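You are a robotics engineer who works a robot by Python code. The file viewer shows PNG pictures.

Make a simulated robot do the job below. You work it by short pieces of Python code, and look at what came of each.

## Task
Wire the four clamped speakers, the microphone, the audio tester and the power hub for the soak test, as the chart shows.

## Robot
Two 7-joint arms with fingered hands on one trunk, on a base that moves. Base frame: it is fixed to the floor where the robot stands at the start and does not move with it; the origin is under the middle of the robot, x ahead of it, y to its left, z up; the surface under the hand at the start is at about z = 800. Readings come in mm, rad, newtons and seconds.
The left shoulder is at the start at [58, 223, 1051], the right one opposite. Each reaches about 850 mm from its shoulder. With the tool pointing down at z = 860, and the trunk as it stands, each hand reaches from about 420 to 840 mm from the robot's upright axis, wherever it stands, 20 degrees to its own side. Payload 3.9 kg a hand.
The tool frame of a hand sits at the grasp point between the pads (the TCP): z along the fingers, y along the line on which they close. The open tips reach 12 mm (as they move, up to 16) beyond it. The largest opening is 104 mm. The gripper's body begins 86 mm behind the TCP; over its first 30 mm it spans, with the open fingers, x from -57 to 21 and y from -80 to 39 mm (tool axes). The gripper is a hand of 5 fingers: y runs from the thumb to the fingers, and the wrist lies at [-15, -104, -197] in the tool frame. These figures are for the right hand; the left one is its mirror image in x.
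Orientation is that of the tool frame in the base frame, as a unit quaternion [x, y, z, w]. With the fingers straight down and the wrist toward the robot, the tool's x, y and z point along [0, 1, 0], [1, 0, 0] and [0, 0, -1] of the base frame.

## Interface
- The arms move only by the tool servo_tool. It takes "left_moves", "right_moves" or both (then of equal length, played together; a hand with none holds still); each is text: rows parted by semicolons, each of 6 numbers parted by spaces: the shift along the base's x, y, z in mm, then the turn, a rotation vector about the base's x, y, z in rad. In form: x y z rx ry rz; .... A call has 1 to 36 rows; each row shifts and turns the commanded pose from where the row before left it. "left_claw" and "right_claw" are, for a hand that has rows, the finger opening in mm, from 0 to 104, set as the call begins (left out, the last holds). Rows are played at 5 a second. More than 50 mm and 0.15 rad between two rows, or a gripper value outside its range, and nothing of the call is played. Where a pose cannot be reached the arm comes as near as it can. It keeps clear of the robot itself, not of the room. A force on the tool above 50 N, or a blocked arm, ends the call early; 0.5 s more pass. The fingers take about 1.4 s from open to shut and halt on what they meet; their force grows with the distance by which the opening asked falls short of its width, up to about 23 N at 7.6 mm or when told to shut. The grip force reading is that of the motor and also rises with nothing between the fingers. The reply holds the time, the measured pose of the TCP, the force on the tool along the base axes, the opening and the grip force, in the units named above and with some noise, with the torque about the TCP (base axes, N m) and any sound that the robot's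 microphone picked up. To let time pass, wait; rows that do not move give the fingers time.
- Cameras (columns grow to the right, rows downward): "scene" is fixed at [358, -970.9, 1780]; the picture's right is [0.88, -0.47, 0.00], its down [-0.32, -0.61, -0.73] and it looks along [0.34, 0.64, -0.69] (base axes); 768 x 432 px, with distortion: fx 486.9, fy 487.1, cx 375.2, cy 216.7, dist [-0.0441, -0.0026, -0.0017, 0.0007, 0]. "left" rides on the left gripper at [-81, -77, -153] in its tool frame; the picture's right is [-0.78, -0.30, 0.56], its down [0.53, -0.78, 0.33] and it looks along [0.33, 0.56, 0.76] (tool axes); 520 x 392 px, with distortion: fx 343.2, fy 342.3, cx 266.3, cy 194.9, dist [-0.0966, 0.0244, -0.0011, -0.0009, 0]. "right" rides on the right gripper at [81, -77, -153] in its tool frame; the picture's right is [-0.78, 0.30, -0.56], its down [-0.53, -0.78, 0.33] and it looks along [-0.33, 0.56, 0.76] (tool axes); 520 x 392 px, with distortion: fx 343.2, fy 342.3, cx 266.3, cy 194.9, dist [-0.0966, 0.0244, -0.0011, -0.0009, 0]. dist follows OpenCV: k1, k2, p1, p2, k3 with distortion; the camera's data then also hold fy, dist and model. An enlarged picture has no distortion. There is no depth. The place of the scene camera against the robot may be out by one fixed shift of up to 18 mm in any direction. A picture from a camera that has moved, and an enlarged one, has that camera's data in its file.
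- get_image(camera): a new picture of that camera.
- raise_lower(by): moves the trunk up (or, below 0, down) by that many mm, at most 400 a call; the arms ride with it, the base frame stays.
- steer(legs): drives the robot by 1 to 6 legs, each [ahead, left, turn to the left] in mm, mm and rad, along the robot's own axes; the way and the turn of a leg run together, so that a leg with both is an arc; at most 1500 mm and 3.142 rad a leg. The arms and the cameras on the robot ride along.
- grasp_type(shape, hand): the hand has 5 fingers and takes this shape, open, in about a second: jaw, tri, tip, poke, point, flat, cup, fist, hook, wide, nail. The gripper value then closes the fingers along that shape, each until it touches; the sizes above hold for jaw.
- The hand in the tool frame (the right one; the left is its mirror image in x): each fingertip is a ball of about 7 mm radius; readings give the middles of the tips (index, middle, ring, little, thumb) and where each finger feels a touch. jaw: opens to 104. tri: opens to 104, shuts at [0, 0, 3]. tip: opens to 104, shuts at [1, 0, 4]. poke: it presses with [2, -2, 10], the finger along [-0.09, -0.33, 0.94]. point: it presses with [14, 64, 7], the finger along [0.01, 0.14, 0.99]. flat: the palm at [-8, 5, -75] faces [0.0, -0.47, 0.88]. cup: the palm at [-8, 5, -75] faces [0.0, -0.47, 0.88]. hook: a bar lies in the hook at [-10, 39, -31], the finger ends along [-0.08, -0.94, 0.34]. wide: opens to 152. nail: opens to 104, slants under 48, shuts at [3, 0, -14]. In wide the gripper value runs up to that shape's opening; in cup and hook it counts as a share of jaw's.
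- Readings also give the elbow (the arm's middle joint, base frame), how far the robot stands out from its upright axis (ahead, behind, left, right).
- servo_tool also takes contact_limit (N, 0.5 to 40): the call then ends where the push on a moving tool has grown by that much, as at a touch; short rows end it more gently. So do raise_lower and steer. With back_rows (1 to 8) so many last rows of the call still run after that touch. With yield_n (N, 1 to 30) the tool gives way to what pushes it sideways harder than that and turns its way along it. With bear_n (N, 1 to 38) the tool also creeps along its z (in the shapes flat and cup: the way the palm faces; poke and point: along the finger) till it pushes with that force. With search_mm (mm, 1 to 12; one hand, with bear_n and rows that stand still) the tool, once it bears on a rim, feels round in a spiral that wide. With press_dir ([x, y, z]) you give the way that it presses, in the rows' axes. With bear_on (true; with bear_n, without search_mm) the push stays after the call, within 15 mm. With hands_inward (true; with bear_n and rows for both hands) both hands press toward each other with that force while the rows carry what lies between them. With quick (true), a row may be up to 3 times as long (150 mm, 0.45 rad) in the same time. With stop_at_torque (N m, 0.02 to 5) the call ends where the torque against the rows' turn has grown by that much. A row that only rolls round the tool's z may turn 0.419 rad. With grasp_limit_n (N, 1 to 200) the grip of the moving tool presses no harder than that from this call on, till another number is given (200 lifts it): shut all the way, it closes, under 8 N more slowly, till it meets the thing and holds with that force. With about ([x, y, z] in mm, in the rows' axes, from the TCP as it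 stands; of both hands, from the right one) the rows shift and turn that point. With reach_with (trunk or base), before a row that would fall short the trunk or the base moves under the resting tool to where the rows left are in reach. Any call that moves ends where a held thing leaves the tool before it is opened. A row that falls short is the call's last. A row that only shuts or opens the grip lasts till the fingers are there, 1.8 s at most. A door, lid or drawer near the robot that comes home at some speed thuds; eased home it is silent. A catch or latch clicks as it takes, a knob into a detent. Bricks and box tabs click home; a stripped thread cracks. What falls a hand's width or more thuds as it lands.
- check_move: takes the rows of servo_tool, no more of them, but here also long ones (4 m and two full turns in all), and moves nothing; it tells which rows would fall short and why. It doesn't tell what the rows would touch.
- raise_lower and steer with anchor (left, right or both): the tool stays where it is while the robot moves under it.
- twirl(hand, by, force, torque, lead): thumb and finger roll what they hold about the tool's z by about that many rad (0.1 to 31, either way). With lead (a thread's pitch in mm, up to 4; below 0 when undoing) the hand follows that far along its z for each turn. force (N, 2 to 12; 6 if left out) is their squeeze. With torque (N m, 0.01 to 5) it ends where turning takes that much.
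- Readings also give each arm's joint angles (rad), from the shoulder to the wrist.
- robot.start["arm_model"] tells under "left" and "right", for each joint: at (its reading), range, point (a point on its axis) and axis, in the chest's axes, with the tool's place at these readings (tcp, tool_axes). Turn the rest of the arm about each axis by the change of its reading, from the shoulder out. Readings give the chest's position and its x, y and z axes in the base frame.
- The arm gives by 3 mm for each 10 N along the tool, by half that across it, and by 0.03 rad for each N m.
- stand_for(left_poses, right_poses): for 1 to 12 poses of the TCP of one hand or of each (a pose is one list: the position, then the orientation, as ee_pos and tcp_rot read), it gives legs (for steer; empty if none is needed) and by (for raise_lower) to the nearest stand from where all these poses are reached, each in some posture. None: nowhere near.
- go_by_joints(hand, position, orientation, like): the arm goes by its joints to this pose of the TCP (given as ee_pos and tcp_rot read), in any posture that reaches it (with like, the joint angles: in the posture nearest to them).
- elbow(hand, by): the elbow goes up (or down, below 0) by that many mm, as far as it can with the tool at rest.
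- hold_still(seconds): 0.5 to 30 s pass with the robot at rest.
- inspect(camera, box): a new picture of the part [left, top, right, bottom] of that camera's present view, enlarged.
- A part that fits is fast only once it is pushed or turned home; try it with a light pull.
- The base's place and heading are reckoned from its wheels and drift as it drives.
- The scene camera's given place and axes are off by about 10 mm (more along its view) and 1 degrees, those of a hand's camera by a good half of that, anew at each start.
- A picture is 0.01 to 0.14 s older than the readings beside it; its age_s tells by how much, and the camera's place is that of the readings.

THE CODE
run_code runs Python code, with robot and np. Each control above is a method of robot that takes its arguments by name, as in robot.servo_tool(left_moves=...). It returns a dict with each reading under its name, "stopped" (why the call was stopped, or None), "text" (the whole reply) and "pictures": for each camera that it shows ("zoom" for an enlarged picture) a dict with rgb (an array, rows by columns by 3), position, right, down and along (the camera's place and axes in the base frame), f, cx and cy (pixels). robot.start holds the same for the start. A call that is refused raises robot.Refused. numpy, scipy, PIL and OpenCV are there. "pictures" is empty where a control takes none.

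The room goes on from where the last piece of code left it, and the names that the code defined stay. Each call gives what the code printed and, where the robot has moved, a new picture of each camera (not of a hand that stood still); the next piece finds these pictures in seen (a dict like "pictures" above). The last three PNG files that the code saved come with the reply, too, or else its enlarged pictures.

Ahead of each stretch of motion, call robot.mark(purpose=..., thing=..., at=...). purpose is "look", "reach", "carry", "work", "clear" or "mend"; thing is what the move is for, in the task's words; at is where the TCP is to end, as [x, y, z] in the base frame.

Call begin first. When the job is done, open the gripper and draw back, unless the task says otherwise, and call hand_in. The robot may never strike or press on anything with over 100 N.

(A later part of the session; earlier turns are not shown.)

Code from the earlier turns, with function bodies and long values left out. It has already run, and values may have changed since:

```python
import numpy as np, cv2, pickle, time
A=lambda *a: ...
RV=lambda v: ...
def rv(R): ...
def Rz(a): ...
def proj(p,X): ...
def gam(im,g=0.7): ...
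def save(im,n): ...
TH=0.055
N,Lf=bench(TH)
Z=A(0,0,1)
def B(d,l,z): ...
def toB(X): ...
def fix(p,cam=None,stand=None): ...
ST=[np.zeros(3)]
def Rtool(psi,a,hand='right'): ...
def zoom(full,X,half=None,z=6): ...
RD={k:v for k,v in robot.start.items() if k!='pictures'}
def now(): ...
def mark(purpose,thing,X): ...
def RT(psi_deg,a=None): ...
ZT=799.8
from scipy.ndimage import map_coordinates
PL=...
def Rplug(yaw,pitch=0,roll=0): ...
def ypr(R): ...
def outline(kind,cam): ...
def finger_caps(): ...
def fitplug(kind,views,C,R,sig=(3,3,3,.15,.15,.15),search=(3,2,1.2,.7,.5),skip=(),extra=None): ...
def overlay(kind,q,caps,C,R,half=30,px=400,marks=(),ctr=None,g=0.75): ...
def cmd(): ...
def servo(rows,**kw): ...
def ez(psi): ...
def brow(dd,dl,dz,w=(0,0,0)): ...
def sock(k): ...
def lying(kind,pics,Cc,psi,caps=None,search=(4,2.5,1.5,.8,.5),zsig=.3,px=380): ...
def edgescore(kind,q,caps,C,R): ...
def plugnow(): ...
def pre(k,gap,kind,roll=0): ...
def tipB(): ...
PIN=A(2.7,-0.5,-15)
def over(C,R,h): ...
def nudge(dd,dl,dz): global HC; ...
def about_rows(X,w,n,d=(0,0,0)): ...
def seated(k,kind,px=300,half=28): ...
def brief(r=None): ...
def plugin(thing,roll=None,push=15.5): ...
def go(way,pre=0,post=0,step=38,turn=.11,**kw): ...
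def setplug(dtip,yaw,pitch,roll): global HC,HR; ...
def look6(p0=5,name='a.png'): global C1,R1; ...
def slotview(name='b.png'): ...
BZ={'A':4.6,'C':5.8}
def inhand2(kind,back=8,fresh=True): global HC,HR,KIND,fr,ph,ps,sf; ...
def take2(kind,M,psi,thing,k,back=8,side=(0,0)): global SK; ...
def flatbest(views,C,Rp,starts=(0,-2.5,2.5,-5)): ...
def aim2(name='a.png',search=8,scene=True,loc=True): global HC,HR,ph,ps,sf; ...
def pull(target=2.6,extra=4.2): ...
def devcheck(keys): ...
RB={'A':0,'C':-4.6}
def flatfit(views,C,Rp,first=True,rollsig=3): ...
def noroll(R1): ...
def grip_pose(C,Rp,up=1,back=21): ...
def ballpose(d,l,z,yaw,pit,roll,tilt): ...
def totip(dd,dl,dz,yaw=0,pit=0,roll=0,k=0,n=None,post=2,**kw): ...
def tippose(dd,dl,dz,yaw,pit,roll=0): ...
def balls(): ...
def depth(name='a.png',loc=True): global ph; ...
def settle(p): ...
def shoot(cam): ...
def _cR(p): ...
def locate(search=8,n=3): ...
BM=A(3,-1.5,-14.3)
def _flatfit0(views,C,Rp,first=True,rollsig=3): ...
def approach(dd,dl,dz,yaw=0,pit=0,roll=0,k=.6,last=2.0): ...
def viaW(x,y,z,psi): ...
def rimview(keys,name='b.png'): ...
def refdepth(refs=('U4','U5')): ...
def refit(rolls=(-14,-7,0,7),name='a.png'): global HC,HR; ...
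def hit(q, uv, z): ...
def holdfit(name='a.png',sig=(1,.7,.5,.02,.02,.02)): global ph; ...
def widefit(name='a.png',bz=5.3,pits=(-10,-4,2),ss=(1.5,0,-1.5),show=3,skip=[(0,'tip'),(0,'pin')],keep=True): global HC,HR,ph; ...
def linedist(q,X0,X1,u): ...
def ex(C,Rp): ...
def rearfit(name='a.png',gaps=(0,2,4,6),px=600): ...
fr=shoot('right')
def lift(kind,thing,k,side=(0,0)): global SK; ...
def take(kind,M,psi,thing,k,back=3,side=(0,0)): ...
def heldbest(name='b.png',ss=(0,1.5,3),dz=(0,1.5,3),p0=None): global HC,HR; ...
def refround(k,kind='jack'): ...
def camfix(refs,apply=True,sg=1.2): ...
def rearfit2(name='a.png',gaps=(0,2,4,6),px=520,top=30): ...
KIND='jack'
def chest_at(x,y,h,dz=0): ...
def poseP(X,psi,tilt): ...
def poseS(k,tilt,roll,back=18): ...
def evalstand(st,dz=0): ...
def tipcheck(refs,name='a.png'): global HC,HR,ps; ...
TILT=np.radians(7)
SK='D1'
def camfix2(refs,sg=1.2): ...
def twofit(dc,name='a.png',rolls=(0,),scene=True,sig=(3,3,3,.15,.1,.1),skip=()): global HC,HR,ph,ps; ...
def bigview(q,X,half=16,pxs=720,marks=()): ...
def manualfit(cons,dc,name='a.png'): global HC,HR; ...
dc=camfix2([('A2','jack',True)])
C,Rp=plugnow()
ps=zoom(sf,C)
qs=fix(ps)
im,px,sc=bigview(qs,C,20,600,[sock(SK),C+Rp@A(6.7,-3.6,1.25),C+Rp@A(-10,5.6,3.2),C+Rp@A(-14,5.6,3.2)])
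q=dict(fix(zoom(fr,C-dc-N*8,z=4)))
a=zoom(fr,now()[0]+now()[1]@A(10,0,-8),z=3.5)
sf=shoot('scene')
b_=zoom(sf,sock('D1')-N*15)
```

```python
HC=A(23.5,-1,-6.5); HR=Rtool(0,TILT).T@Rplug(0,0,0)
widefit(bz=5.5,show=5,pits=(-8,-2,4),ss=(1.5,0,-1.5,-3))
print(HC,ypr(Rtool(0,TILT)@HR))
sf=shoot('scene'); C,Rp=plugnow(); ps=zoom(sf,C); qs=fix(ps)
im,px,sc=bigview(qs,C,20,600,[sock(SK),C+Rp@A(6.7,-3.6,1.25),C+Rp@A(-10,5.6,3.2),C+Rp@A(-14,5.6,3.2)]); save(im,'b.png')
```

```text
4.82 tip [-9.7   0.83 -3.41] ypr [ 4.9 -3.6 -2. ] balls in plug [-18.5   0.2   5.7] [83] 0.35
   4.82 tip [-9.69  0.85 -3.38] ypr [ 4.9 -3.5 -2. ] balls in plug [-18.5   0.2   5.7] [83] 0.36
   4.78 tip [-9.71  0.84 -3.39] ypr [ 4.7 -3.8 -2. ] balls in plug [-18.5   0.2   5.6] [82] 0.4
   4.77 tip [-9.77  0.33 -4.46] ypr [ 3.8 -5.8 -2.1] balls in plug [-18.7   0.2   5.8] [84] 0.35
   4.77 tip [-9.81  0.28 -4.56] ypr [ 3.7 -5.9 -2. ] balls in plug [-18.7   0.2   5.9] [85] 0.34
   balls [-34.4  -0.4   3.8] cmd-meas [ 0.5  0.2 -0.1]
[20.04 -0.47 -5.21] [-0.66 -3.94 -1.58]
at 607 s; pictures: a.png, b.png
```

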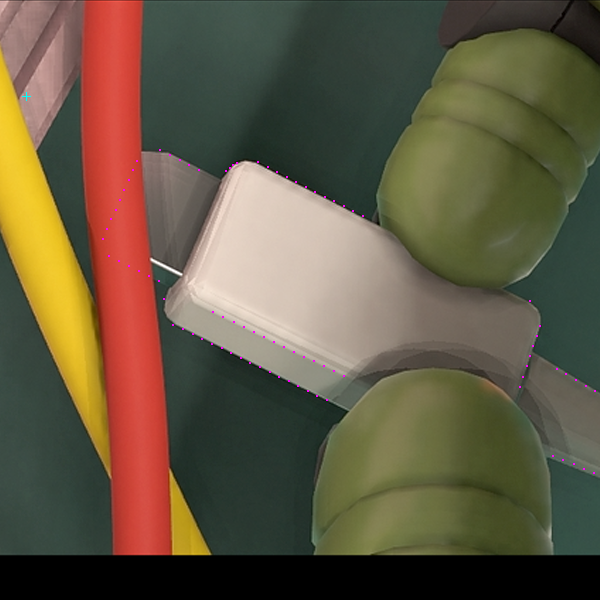

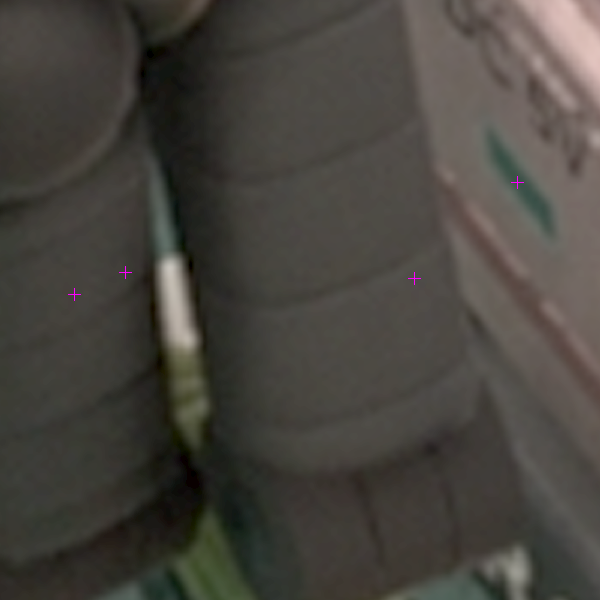

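```python
TILT=np.radians(8); psi=np.degrees(TH)-4; R=RT(psi); Cg=sock('D1')+B(-58,-40,0)
mark('mend','last white lead USB-C plug (new grip)',over(Cg,R,2))
P0,R0=cmd()
go([(P0+B(-9,-14,0),R0),(over(Cg,R,17),R),(over(Cg,R,2.5),R)],step=14,turn=.08,post=1,right_claw=0,grasp_limit_n=10)
servo(np.zeros((3,6)),right_claw=22)
locate(n=2); M=Cg+ez(psi)*5.5; ph=zoom(fr,A(M[0],M[1],805),z=3.3)
M,psi,im=lying('C',[ph],M,psi,search=(6,4,2.5,1.5,.8,.5),px=520); save(im,'a.png')
```

```text
t 609.1  tcpB [ 642.2 -175.4  795.3] F [0.3, 0.1, -0.4] w 4.7 gf 8.7 touch {0: [2.1, 4.7, -9.9], 4: [0.6, -8.7, -11.7]}
t 610.8  tcpB [ 642.5 -175.6  795.2] F [-0.04, 0.09, -0.08] w 22.1 gf 0.1 touch None
   settled by [-1.9 -2.   0.4]
 landmarks ['l2'] (0.15, []) ex [-0.9  0.1 -0.2 -0.1 -1.2 -0.2] st [-7.64  0.06 20.45]
lying C mid [ 656.18 -143.63  803.12] B [ 648.06 -176.69  803.12] ypr [-5.43  0.42 -4.59] {'sd': array([0.12, 0.15, 0.28, 0.61, 0.78, 0.37]), 'n': array([146]), 'med': 0.51}
at 611 s; pictures: scene, right, a.png
```

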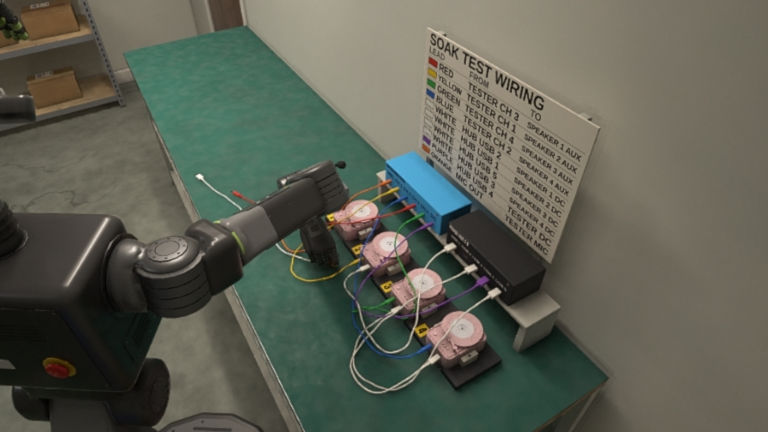

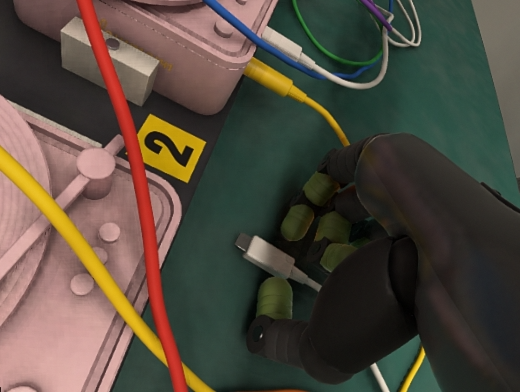

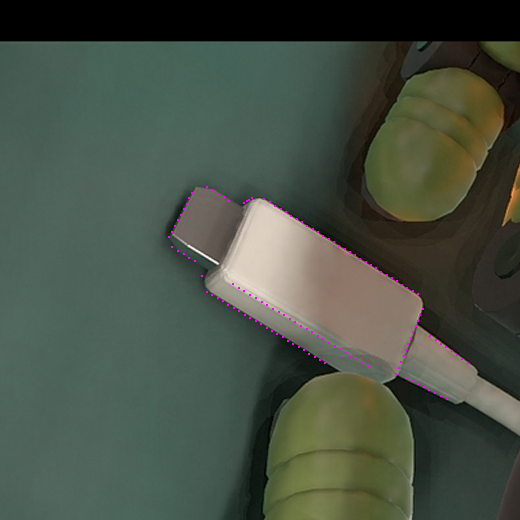

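```python
R=RT(psi); Cg=M-ez(psi)*9; Pn,Rn=now(); T=over(Cg,R,1.5); Qs=Rz(ST[-1][2]).T; d=Qs@(T-Pn); w=Qs@rv(R@Rn.T); d[2]=0
servo(np.vstack([np.tile(np.r_[d,w]/2,(2,1)),np.zeros((3,6))]),bear_n=3,press_dir=[0,0,-1])
Pn,Rn=now(); print('    pinch off target',Rn.T@(Pn+Rn@PIN-A(Cg[0],Cg[1],ZT+9)))
r=servo(np.zeros((7,6)),right_claw=0,grasp_limit_n=5,bear_n=4,press_dir=[0,0,-1]); print(r['right_fingertips'][0],r['right_fingertips'][4])
assert r.get('right_touch') and r['right_touch'][0] and r['right_touch'][4] and r['right_gripper_width']>5,'no hold'
mark('carry','last white lead USB-C plug to S1 DC',sock('D1')-N*40)
r=servo([brow(0,0,4),brow(0,0,8),brow(0,1,8),brow(1,3,9),brow(2,5,7)],right_claw=0,grasp_limit_n=13)
BZ['C']=4.2; im=inhand2('C',9); print(RD['right_fingertips'][0],RD['right_fingertips'][4])
locate(n=2); sf=shoot('scene'); C,Rp=plugnow(); ps=zoom(sf,C); qs=fix(ps)
im2,px,sc=bigview(qs,C,20,480,[sock(SK),C+Rp@A(6.7,-3.6,1.25),C+Rp@A(-10,5.6,3.2),C+Rp@A(-14,5.6,3.2)])
save(np.hstack([im,im2]),'a.png')
```

```text
t 612.4  tcpB [ 638.  -175.1  793.2] F [-0.19, 0.14, 2.37] w 22.5 gf 0.0 touch {0: [2.0, 17.6, -7.0], 4: [-2.9, -20.7, -6.6]}
    pinch off target [-0.61 -0.6   0.29]
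t 614.5  tcpB [ 637.9 -175.5  792.9] F [0.3, 0.04, 3.95] w 8.0 gf 4.8 touch {0: [1.7, 5.8, -10.2], 4: [2.1, -7.5, -13.0]}
[3.2, 9.5, -14.0] [2.7, -13.4, -15.6]
t 615.9  tcpB [ 641.9 -167.8  826.6] F [-0.2, -0.4, -0.4] w 6.6 gf 12.5 touch {0: [1.9, 5.2, -10.1], 4: [2.0, -6.3, -11.2]}
   settled by [-1.2  0.5 -1. ]
in hand [23.61 -3.25 -6.28] [5.51 1.2  1.31] balls [-22.78   0.5    4.58] [109] 0.31
[4.8, 10.0, -13.2] [2.7, -13.4, -15.6]
 landmarks ['l2'] (0.06, []) ex [-0.2 -0.2 -0.1  0.4 -0.4  0.1] st [-7.64  0.06 20.44]
at 616 s; pictures: scene, right, a.png
```

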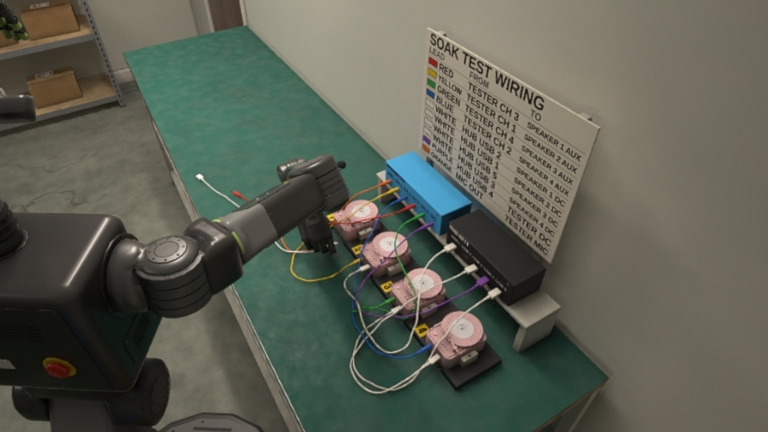

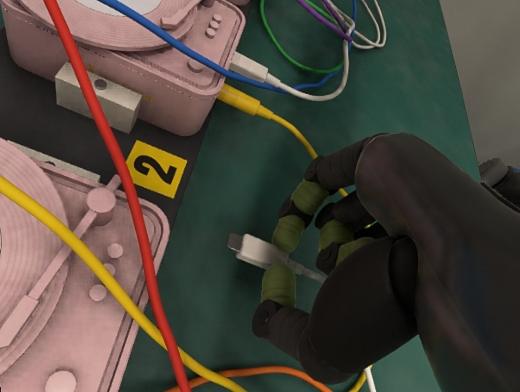

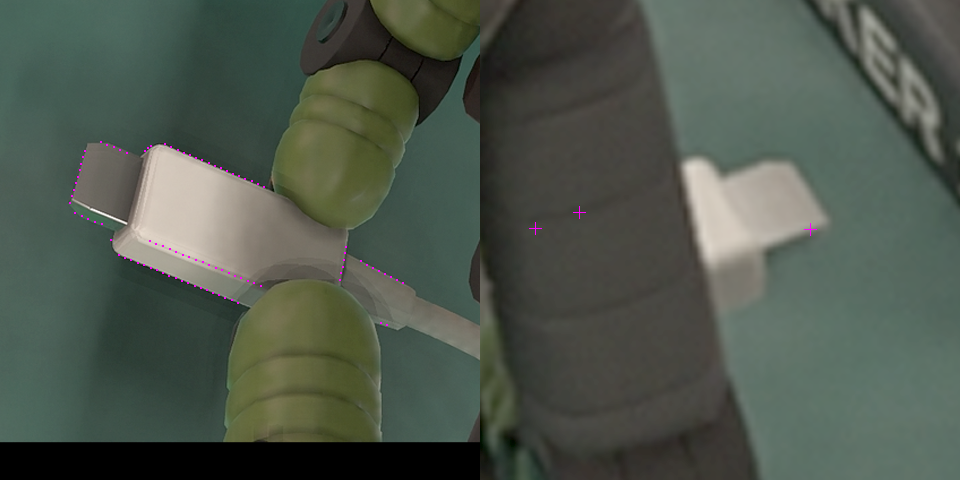

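```python
dc=camfix2([('A2','jack',True),('D2','C',True)],sg=.8)
twofit(dc,'b.png',rolls=(0,-4,4))
```

```text
A2 known [0.3 0.  0. ] seen off by [-0.01  0.69 -0.15] ray [-0.19 -1.04]
   D2 known [-0.1 -0.1 -0.1] seen off by [0.34 1.43 0.02] ray [-0.19 -1.25]
   camera is off by [-0.04 -0.32  0.68] sd [0.28 0.59 0.52]
 tip [-28.88 -32.8   -2.3 ] ypr [-2.1  2.   1.4] in hand [25.12 -3.13 -7.39] [6.2 2.2 1.6] balls in plug [-22.7   0.6   4.7] [108  46] 0.41 cmd-meas [-0.3  1.2  0.2]
at 616 s; pictures: b.png
```

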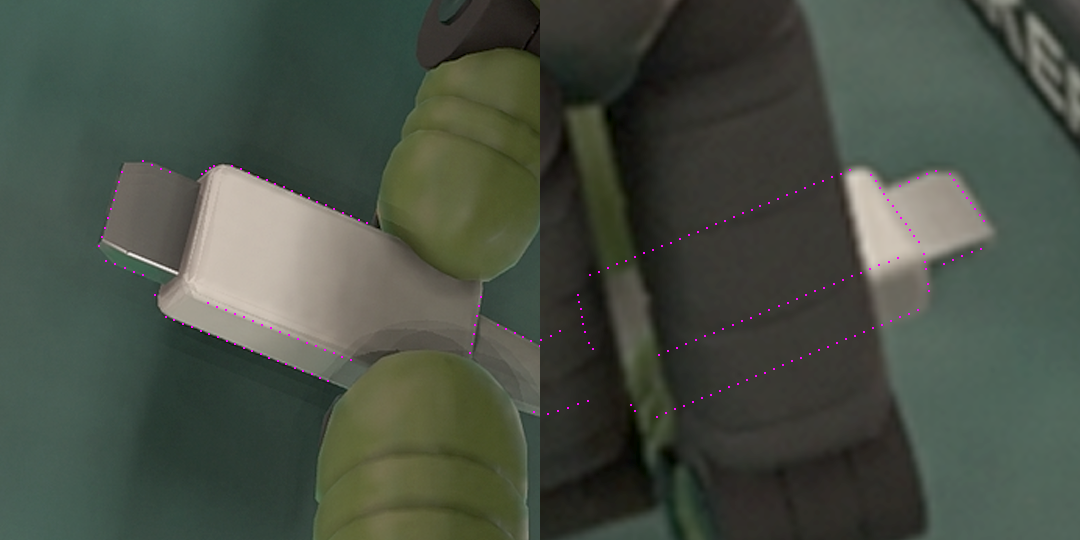

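```python
o=(-1,1.5,0)
way=[tippose(-19,-10,0,*o),tippose(-11,0,.3,*o),tippose(-3.5,.3,.3,*o)]
mark('work','last white lead USB-C plug into S1 DC',pre(SK,-6.7,'C')[0])
go(way,step=8,turn=.06,post=2)
def look2(name='a.png',refs=[('A2','jack',True)]):
    global dc,qs,px,sc
    locate(n=2); dc=camfix2(refs,sg=.8); twofit(dc,'b.png',sig=(3,3,3,.05,.05,.05))
    qs=fix(ps); C,Rp=plugnow(); im,px,sc=bigview(qs,C+N*6,11,660,[sock(SK)]); save(im,name)
look2()
```

```text
t 617.6  tcpB [ 667.8 -135.7  830.8] F [-0.21, -0.01, -0.67] w 5.5 gf 13.6 touch {0: [6.8, 4.0, -10.5], 4: [5.4, -8.3, -10.3]}
   settled by [-0.4 -1.1 -1.8]
 landmarks ['dsc1'] (0.27, []) ex [ 0.3  1.1  0.2 -1.   0.4 -0.7] st [-7.67  0.01 20.54]
   A2 known [0.3 0.1 0. ] seen off by [-0.    1.27 -0.19] ray [-0.36 -1.28]
   camera is off by [ 0.14 -0.57  0.67] sd [0.39 0.63 0.5 ]
 tip [-4.39  3.26  1.24] ypr [ 9.8  9.6 -3.2] in hand [23.82 -5.75 -7.62] [16.9 10.3 -1.9] balls in plug [-20.8   1.3   7.7] [96  7] 0.77 cmd-meas [-0.4  1.   0.1]
at 618 s; pictures: scene, right, b.png, a.png
```

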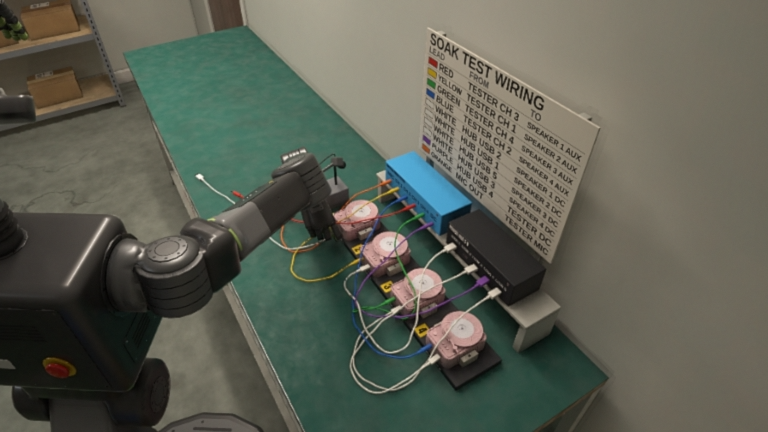

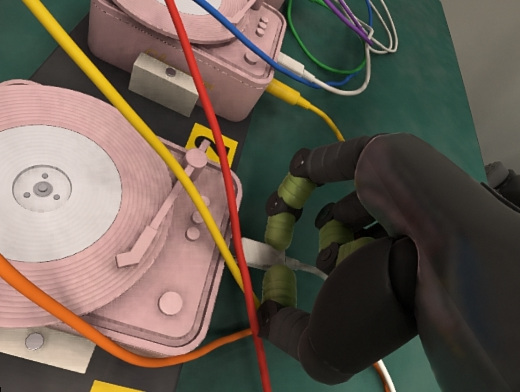

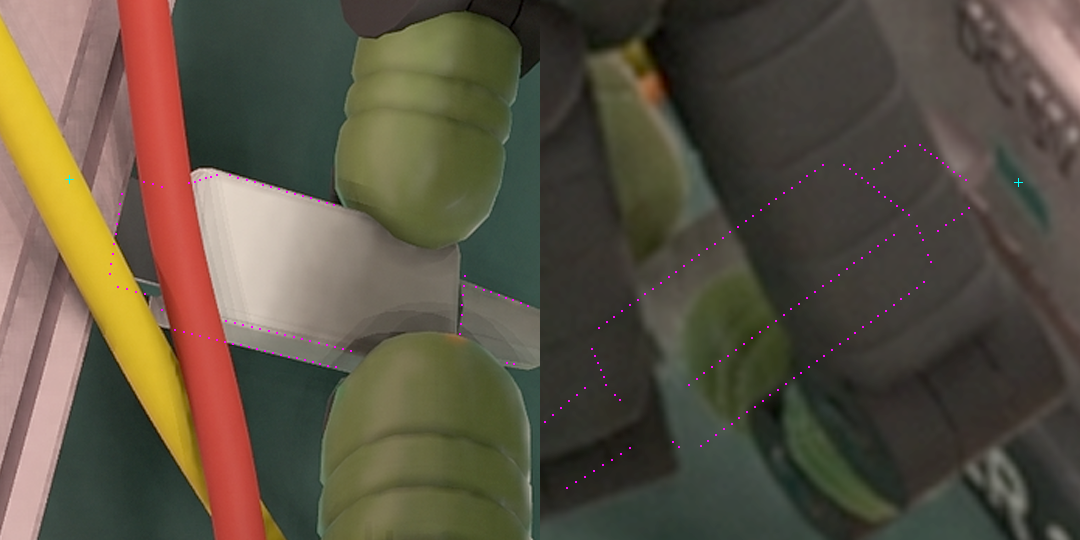

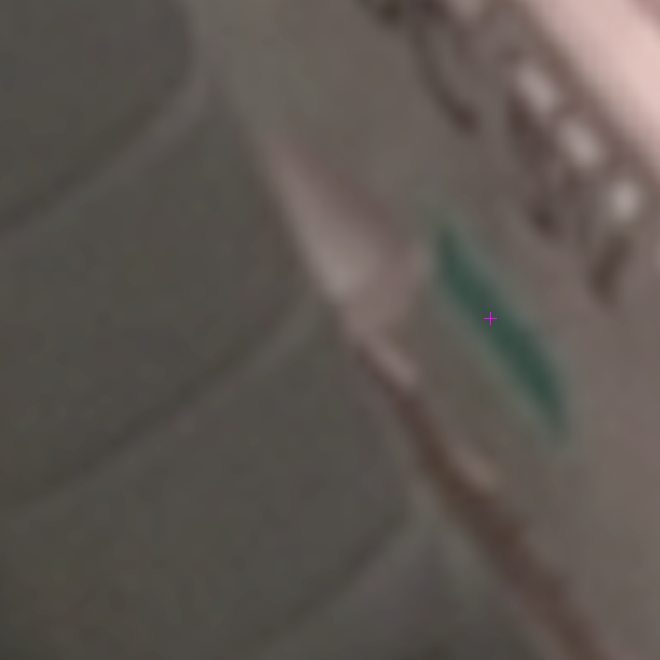

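```python
print(RD['right_fingertips'][0],RD['right_fingertips'][4])
servo(np.zeros((3,6)),right_claw=0,grasp_limit_n=8)
print(RD['right_fingertips'][0],RD['right_fingertips'][4])
locate(n=2); a=zoom(fr,now()[0]+now()[1]@A(10,0,-8),z=3.5); sf=shoot('scene'); ps=zoom(sf,sock('D1')-N*10); qs=fix(ps)
im,px,sc=bigview(qs,sock('D1')-N*10,20,588,[sock(SK)])
save(np.hstack([cv2.resize(gam(a['rgb'],.7),(780,588)),im]),'a.png')
```

```text
[7.8, 8.6, -13.6] [1.9, -13.7, -15.1]
t 618.7  tcpB [ 667.7 -135.7  830.8] F [0.11, -0.35, -0.19] w 5.0 gf 3.9 touch {0: [1.9, 4.7, -10.4], 4: [0.4, -8.0, -12.3]}
[3.1, 9.0, -12.6] [1.9, -13.7, -15.1]
   settled by [-0.4 -1.1 -1.8]
 landmarks ['dsc1'] (0.27, []) ex [ 0.3  1.1  0.2 -1.   0.4 -0.7] st [-7.7  -0.04 20.62]
at 619 s; pictures: scene, a.png
```

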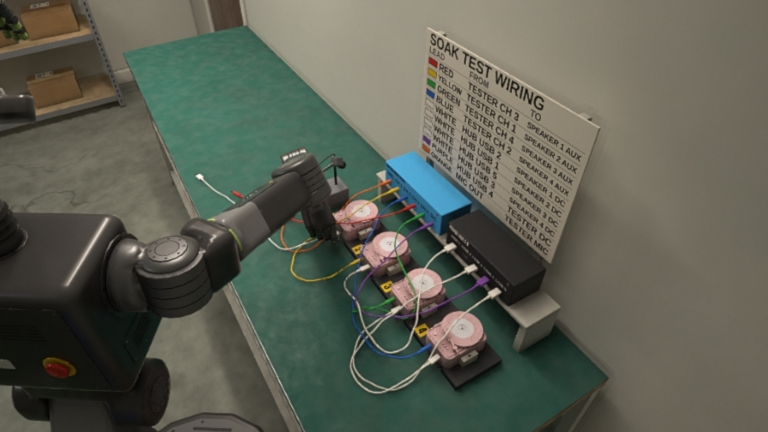

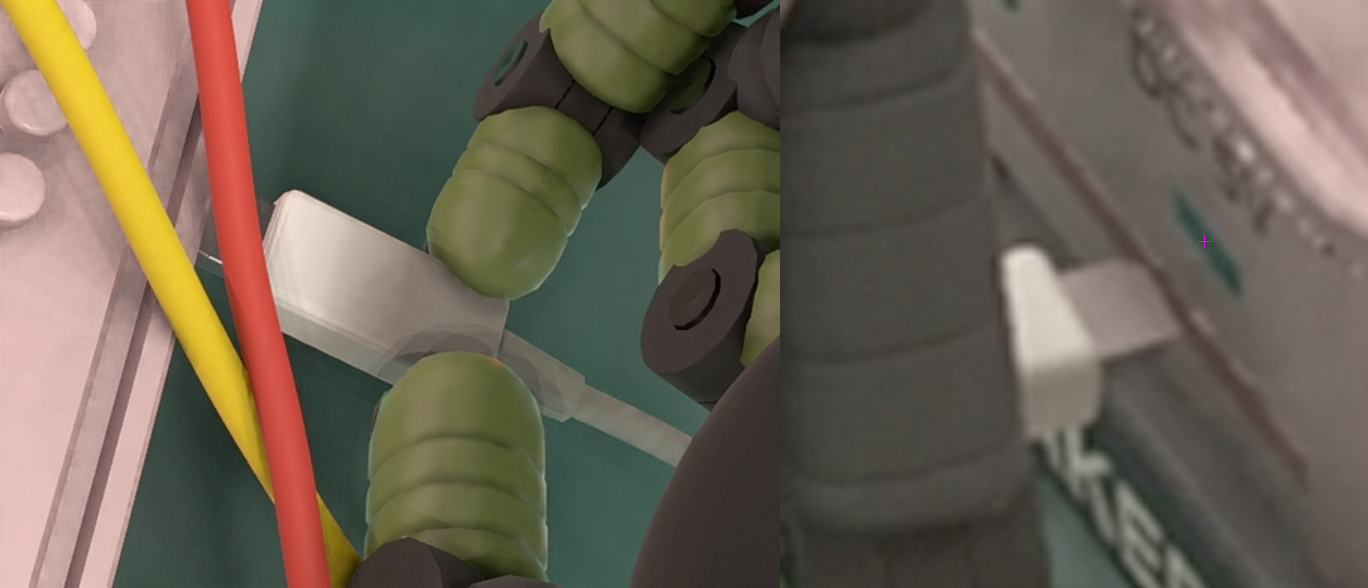

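```python
HC=A(25.5,-1,-6.5); HR=Rtool(0,TILT).T@Rplug(np.radians(0),np.radians(0),0)
dc=camfix2([('A2','jack',True)],sg=.8)
def twowide(dc,name='b.png',rolls=(0,),pits=(0,-4,4),first=True):
    global HC,HR,ph,ps
    C,Rp=plugnow(); ph=zoom(fr,C-dc-N*8,z=4); q=dict(fix(ph)); q['position']=q['position']+dc; caps=finger_caps()
    sf=shoot('scene'); ps=zoom(sf,C); P,R=now(); b=np.radians(RB.get(KIND,0)); a=np.radians(ypr(Rp)); out=[]
    capsS=[(x,y,r*.8) for x,y,r in caps]; V=[(q,caps),(fix(ps),capsS)]
    for r0 in rolls:
      for p0 in pits:
        R0=Rplug(a[0],a[1]+np.radians(p0),a[2]+np.radians(r0)+b)
        try: C1,R1,inf=fitplug(KIND,V,C-22*Rp[:,0]+22*R0[:,0],R0,sig=(3,3,3,.15,.1,.1),search=((2.5,) if first else ())+(1.5,1,.7,.5))
        except Exception: continue
        out.append((sum(edgescore(KIND,v[0],v[1],C1,R1) for v in V),C1,R1,inf))
    out.sort(key=lambda o:-o[0])
    for s,C1,R1,inf in out[:3]: print('  ',round(s,2),'tip',(toB(C1+R1[:,0]*PL[KIND]['pl'])-toB(sock(SK))).round(2),ypr(Rz(-TH)@R1@RV([-b,0,0])).round(1),'balls in plug',(R1.T@(P+R@BM-C1)).round(1),inf['n'],inf['med'])
    s,C1,R1,inf=out[0]; HC=R.T@(C1-P); HR=R.T@R1@RV([-b,0,0]); print('   in hand',HC.round(2),ypr(Rtool(0,TILT)@HR).round(1),'cmd-meas',toB(cmd()[0]-P).round(1))
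    save(np.hstack([overlay(KIND,V[0][0],caps,C1,R1,20,540,[sock(SK)],ctr=C1-R1[:,0]*8,g=.7),overlay(KIND,V[1][0],capsS,C1,R1,12,720,[sock(SK)],ctr=C1+R1[:,0]*4,g=.6)[90:630]]),name)
twowide(dc,rolls=(0,6))
```

```text
A2 known [0.3 0.1 0. ] seen off by [-0.09  1.19 -0.19] ray [-0.35 -1.28]
   camera is off by [ 0.19 -0.55  0.63] sd [0.39 0.63 0.5 ]
   10.02 tip [-4.6  -2.01 -0.99] [-3.9  2.8  0. ] balls in plug [-21.3   0.5   6.4] [100  54] 0.33
   10.02 tip [-4.59 -2.02 -1.02] [-3.9  2.7  0. ] balls in plug [-21.3   0.4   6.4] [100  54] 0.35
   10.02 tip [-4.6  -2.01 -0.99] [-3.9  2.8  0.1] balls in plug [-21.3   0.5   6.4] [100  54] 0.34
   in hand [23.7  -1.97 -6.1 ] [3.4 3.1 1.3] cmd-meas [-0.4  0.9  0.1]
at 619 s; pictures: b.png
```

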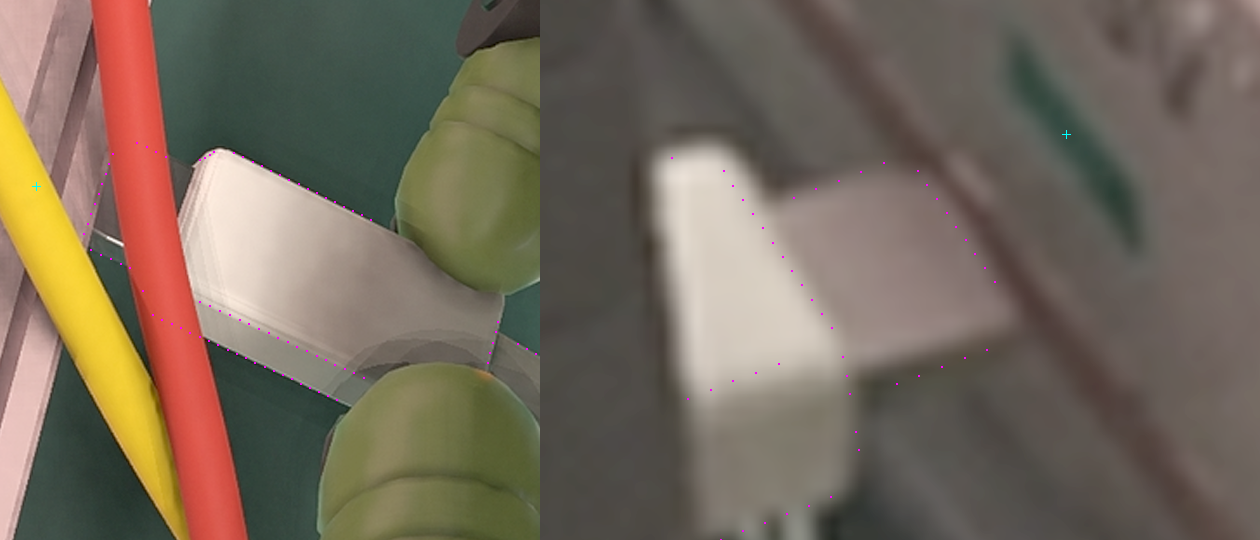

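```python
psi=np.degrees(TH)-7; R=RT(psi); Cg=sock('D1')+B(-50,-34,0)
mark('mend','last white lead USB-C plug (new grip)',over(Cg,R,0))
P0,R0=cmd()
go([(P0+B(-10,-12,0),R0),(over(Cg,R,17),R),(over(Cg,R,3),R)],step=14,turn=.08,post=0)
servo(np.zeros((4,6)),right_claw=18,bear_n=3,press_dir=[0,0,-1])
locate(n=2); M=Cg+ez(psi)*8.3; ph=zoom(fr,A(M[0],M[1],805),z=3.3)
M,psi2,im=lying('C',[ph],M,psi+3,search=(6,4,2.5,1.5,.8,.5),px=520); save(im,'a.png')
Pn,Rn=now(); Rp=Rplug(np.radians(psi2)); print('pinch in plug',Rp.T@(Pn+Rn@BM-M-13*Rp[:,0]),'yaw in hand',psi2-psi)
```

```text
t 620.3  tcpB [ 651.  -170.8  797.6] F [-0.2, -0.4, -1.1] w 5.1 gf 3.4 touch {0: [2.6, 3.6, -10.1], 4: [1.9, -8.2, -13.8]}
t 622.1  tcpB [ 650.8 -168.9  795.6] F [0.15, -0.45, 0.09] w 18.7 gf 0.1 touch None
   settled by [-1.3 -1.7 -0.3]
 landmarks ['l2'] (0.13, []) ex [-0.7  0.  -0.2  0.  -1.  -0.1] st [-7.69 -0.02 20.59]
lying C mid [ 667.63 -136.87  803.35] B [ 659.84 -170.51  803.35] ypr [-5.03 -0.23 -4.54] {'sd': array([0.12, 0.14, 0.28, 0.63, 0.8 , 0.36]), 'n': array([143]), 'med': 0.64}
pinch in plug [-21.49   0.3    6.28] yaw in hand -0.930916326850336
at 622 s; pictures: scene, right, a.png
```

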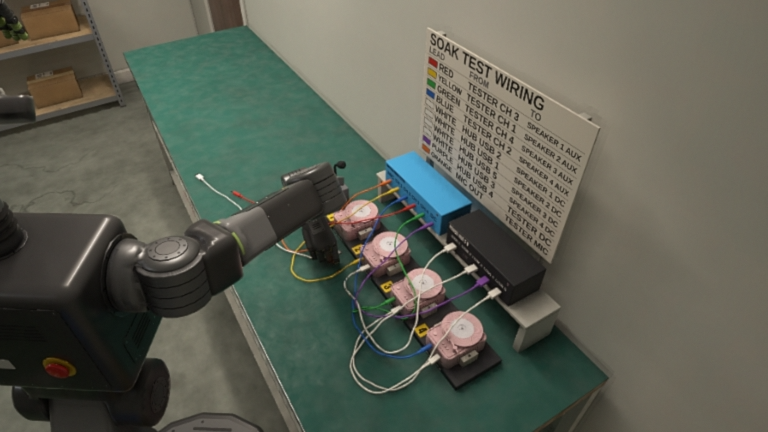

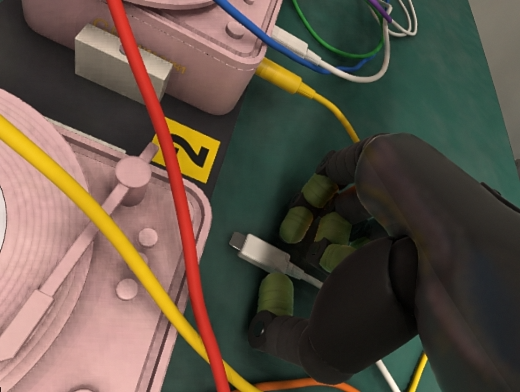

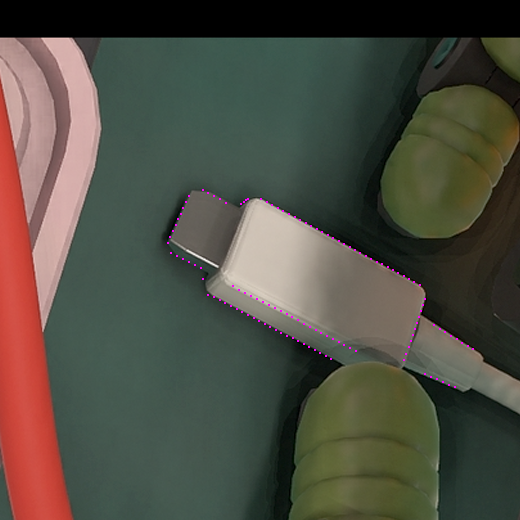

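```python
servo(np.zeros((5,6)),bear_n=4,press_dir=[0,0,-1])
assert RD.get('right_touch'),'not on the table'
r=servo(np.zeros((6,6)),right_claw=0,grasp_limit_n=6,bear_n=4,press_dir=[0,0,-1]); print(r['right_fingertips'][0],r['right_fingertips'][4])
assert r.get('right_touch') and r['right_touch'][0] and r['right_touch'][4] and r['right_gripper_width']>5,'no hold'
HR=Rtool(0,TILT).T@Rplug(np.radians(-.5),np.radians(.5),0); HC=BM+HR@A(21.5,-.4,-4.3)
o=(-3,1.5,0); P0,R0=cmd()
way=[(P0+Z*8,R0),(P0+B(0,2,22),R0),tippose(-17,-16,0,*o),tippose(-11,-1,.3,*o),tippose(-5,.3,.3,*o)]
mark('carry','last white lead USB-C plug to S1 DC',way[-1][0])
go(way,step=9,turn=.06,post=2,right_claw=0,grasp_limit_n=8)
print(RD['right_fingertips'][0],RD['right_fingertips'][4])
locate(n=2); dc=camfix2([('A2','jack',True)],sg=.8); twowide(dc)
```

```text
t 623.3  tcpB [ 651.  -169.9  793.3] F [0.61, -0.66, 2.61] w 18.7 gf 0.2 touch {0: [2.4, 16.0, -7.2], 4: [-2.6, -15.9, -8.3]}
t 625.0  tcpB [ 649.3 -170.8  792. ] F [0.02, -0.34, 3.77] w 8.6 gf 6.1 touch {0: [1.5, 6.5, -10.4], 4: [2.5, -7.0, -12.8]}
[5.2, 9.6, -13.2] [3.1, -12.6, -16.2]
t 627.1  tcpB [ 668.6 -134.1  827.7] F [0.3, -0.22, -0.23] w 7.2 gf 3.4 touch {0: [2.7, 5.3, -12.6], 4: [2.8, -7.1, -14.0]}
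[4.0, 10.6, -12.6] [3.9, -13.3, -15.3]
 landmarks ['dsc1'] (0.2, []) ex [ 0.8 -0.4  0.4  0.4  1.   0.3] st [-7.7  -0.05 20.62]
   A2 known [0.3 0.  0. ] seen off by [ 0.21  0.73 -0.18] ray [-0.3  -1.29]
   camera is off by [-0.11 -0.33  0.46] sd [0.38 0.63 0.5 ]
   9.33 tip [-3.82  1.22 -0.35] [0.3 2.7 0.1] balls in plug [-22.    0.5   4.5] [95 31] 0.43
   9.19 tip [-3.88  1.21 -0.4 ] [0.4 2.9 0.1] balls in plug [-22.    0.6   4.6] [94 34] 0.41
   9.15 tip [-3.91  1.23 -0.33] [ 0.5  3.3 -0.1] balls in plug [-21.9   0.6   4.7] [95 33] 0.4
   in hand [24.49 -1.63 -7.64] [2.5 2.1 0.3] cmd-meas [-0.5  0.3  1.2]
at 627 s; pictures: scene, right, b.png
```

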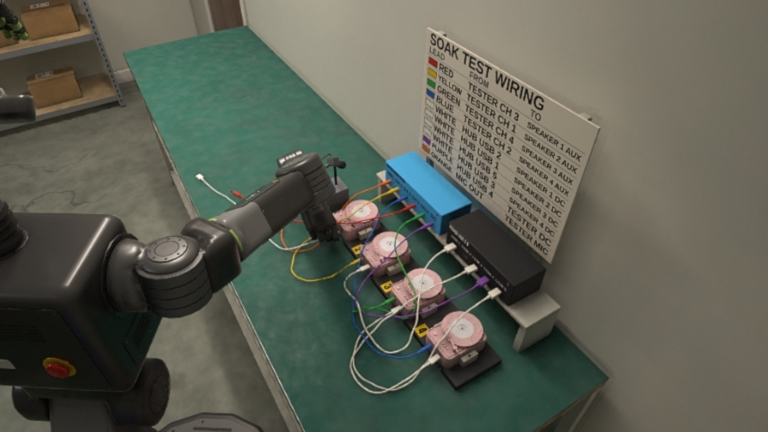

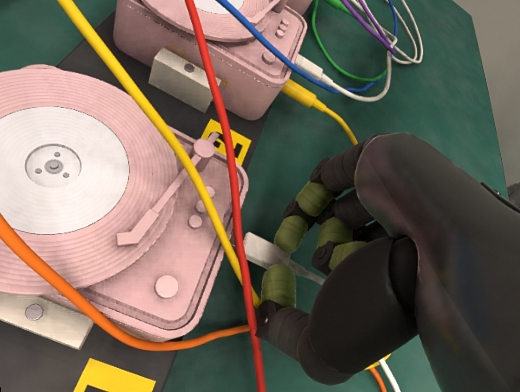

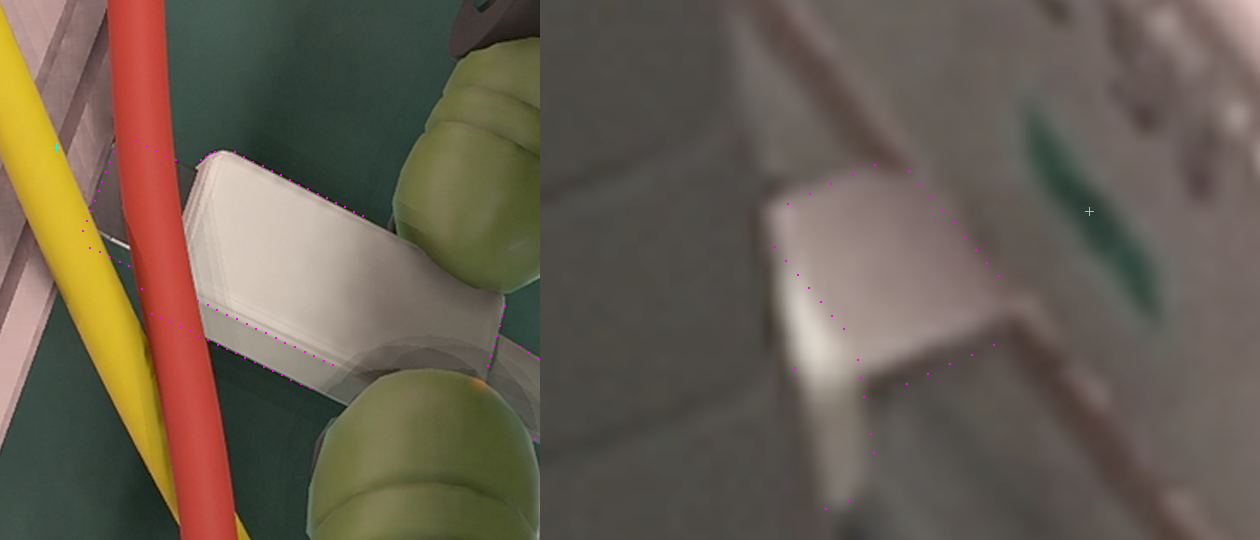

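```python
mark('work','last white lead USB-C plug into S1 DC',pre(SK,-6.7,'C')[0])
servo([brow(.6,-1.0,0),brow(.9,-.4,0),brow(1.0,0,0),np.zeros(6),np.zeros(6)])
locate(n=2); dc=camfix2([('A2','jack',True)],sg=.8); twowide(dc,first=False,pits=(0,-2,2))
```

```text
t 628.2  tcpB [ 670.  -134.8  830.4] F [-0.28, -0.06, -0.24] w 7.2 gf 3.7 touch {0: [2.3, 5.0, -12.5], 4: [3.3, -6.6, -13.9]}
   settled by [-0.5 -0.1 -2. ]
 landmarks ['dsc1'] (0.16, []) ex [ 0.5 -0.5  0.3  0.5  0.7  0.3] st [-7.7  -0.06 20.62]
   A2 known [0.3 0.1 0. ] seen off by [-0.27  0.41 -0.16] ray [-0.31 -1.27]
   camera is off by [ 0.24 -0.26  0.25] sd [0.38 0.63 0.51]
   8.97 tip [-1.75  0.46  1.07] [ 0.5  3.6 -0.1] balls in plug [-21.9   0.6   4.6] [92 27] 0.44
   8.97 tip [-1.75  0.49  1.07] [0.6 3.6 0. ] balls in plug [-21.9   0.6   4.6] [93 27] 0.48
   8.94 tip [-1.77  0.49  1.02] [0.6 3.6 0.2] balls in plug [-21.9   0.6   4.7] [93 26] 0.46
   in hand [24.42 -1.67 -7.81] [2.8 2.9 0.2] cmd-meas [-0.1 -0.4  0. ]
at 628 s; pictures: scene, b.png
```

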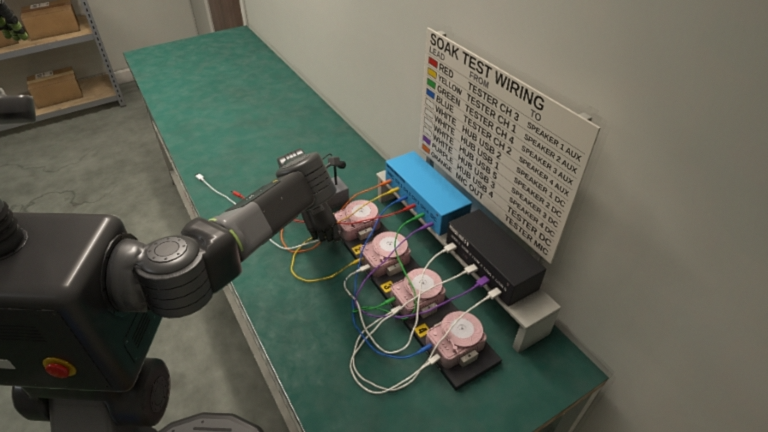

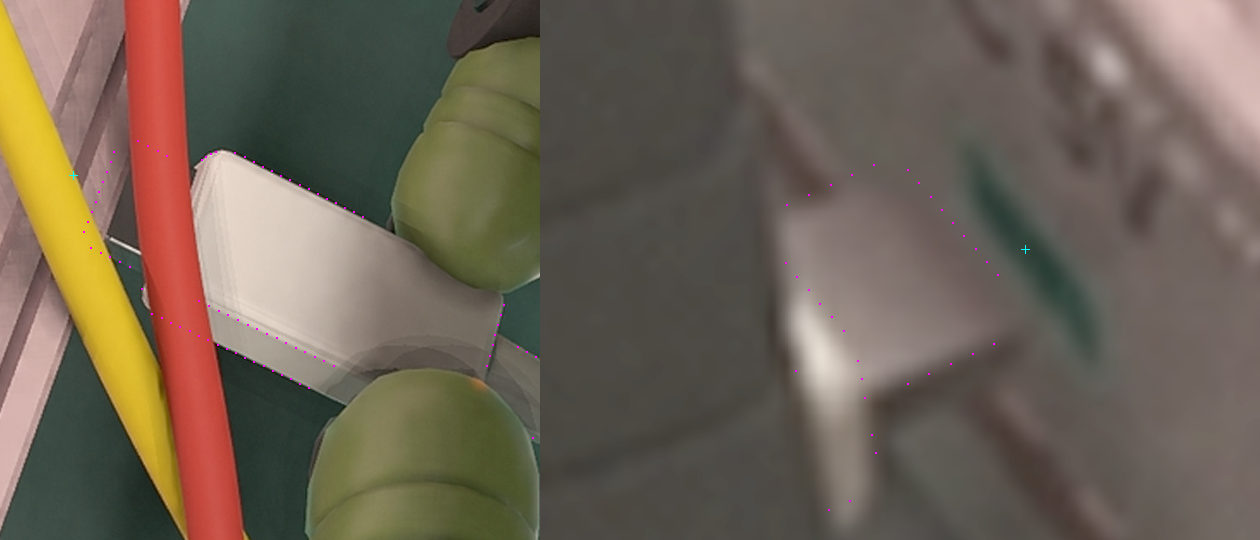

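```python
def scenefit(name='a.png',apply=True,xmin=-1.5):
    """shift of the held plug by matching the visible front of it in the scene picture"""
    C,Rp=plugnow(); qs=fix(ps); im=cv2.GaussianBlur(np.sqrt(qs['rgb'].astype(np.float32)+4)*16,(0,0),.7); b=np.radians(RB.get(KIND,0))
    best=[]
    for dz in np.arange(-2,2.01,.2):
        for dl in np.arange(-1,1.01,.25):
            for dd in np.arange(-1,1.01,.33):
                Cn=C+B(dd,dl,dz); P,T,K=outline(KIND,Rp.T@(qs['position']-Cn)); ok=(P[:,0]>xmin)&((P[:,1]<3)|(P[:,0]>1.5)); X=Cn+P[ok]@Rp.T
                u=proj(qs,X); t=proj(qs,X+.1*T[ok]@Rp.T)-u; t/=np.linalg.norm(t,axis=1)[:,None]; n=np.stack([t[:,1],-t[:,0]],1)
                g=lambda v:np.stack([map_coordinates(im[...,c],[v[:,1],v[:,0]],order=1,mode='nearest') for c in range(3)],-1)
                e=np.linalg.norm(g(u+n*.7)-g(u-n*.7),axis=1); best.append((np.mean(np.minimum(e,30))-.25*(dl/.5)**2-.25*(dd/.5)**2,dd,dl,dz))
    best.sort(reverse=True); print(np.round(best[:4],2).tolist()); _,dd,dl,dz=best[0]
    if apply: nudge(dd,dl,dz)
    C,Rp=plugnow(); save(overlay(KIND,qs,[],C,Rp,11,660,[sock(SK)],ctr=C+Rp[:,0]*4,g=.6),name)
scenefit()
```

```text
[[18.99, -0.01, -0.25, 0.2], [18.96, 0.32, 0.0, -0.0], [18.86, -0.01, 0.0, -0.0], [18.83, 0.32, 0.25, -0.4]]
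   tip [-1.76  0.21  1.27]
at 628 s; pictures: a.png
```

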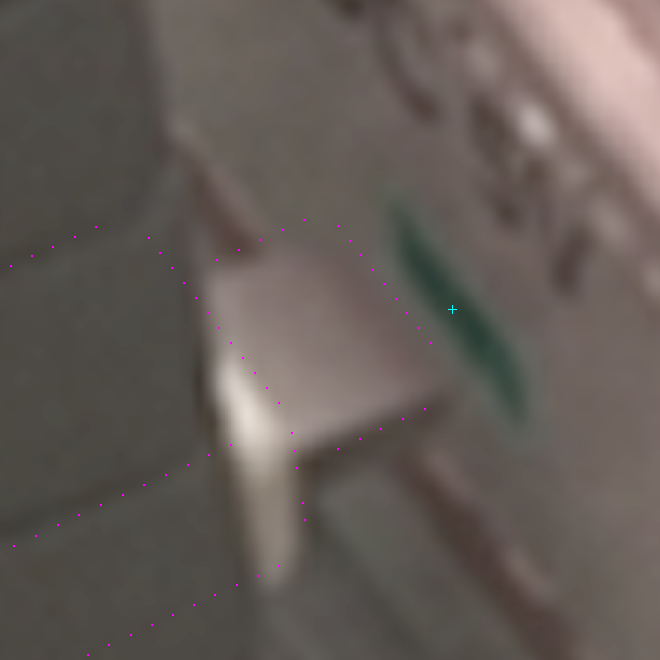

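```python
nudge(0,-.2,-1.15)
servo([brow(1.1,-.3,0),brow(1.2,0,0),brow(1.2,0,0),np.zeros(6),np.zeros(6)])
locate(n=2); dc=camfix2([('A2','jack',True)],sg=.8); print(tipB(),toB(cmd()[0]-now()[0]))
sf=shoot('scene'); C,Rp=plugnow(); ps=zoom(sf,C); qs=fix(ps)
save(overlay(KIND,qs,[],C,Rp,11,660,[sock(SK)],ctr=sock(SK)-N*3,g=.6),'b.png'); rearfit(gaps=(4,6,8))
```

```text
tip [-1.76  0.01  0.12]
t 629.7  tcpB [ 673.6 -134.9  829.4] F [-2.29, -0.28, 0.32] w 6.3 gf 6.2 touch {0: [0.8, 4.6, -10.2], 4: [1.2, -6.7, -11.6]}
   settled by [-0.3 -1.6 -1.7]
 landmarks ['dsc1'] (0.14, []) ex [ 0.6 -0.2  0.3  0.2  0.8  0.2] st [-7.71 -0.08 20.64]
   A2 known [0.3 0.1 0. ] seen off by [ 0.16  1.16 -0.18] ray [-0.33 -1.27]
   camera is off by [-0.01 -0.5   0.64] sd [0.38 0.63 0.51]
[ 1.6  -1.67 -0.22] [-0.03  0.99  0.4 ]
 front [-5.3  0.  -0.3] ypr [ 0.   0.7 -2.8] balls [-27.2  -0.5   3.5] [(4.6, -5.3), (4.6, -5.2), (4.6, -5.2)]
at 630 s; pictures: scene, right, b.png, a.png
```

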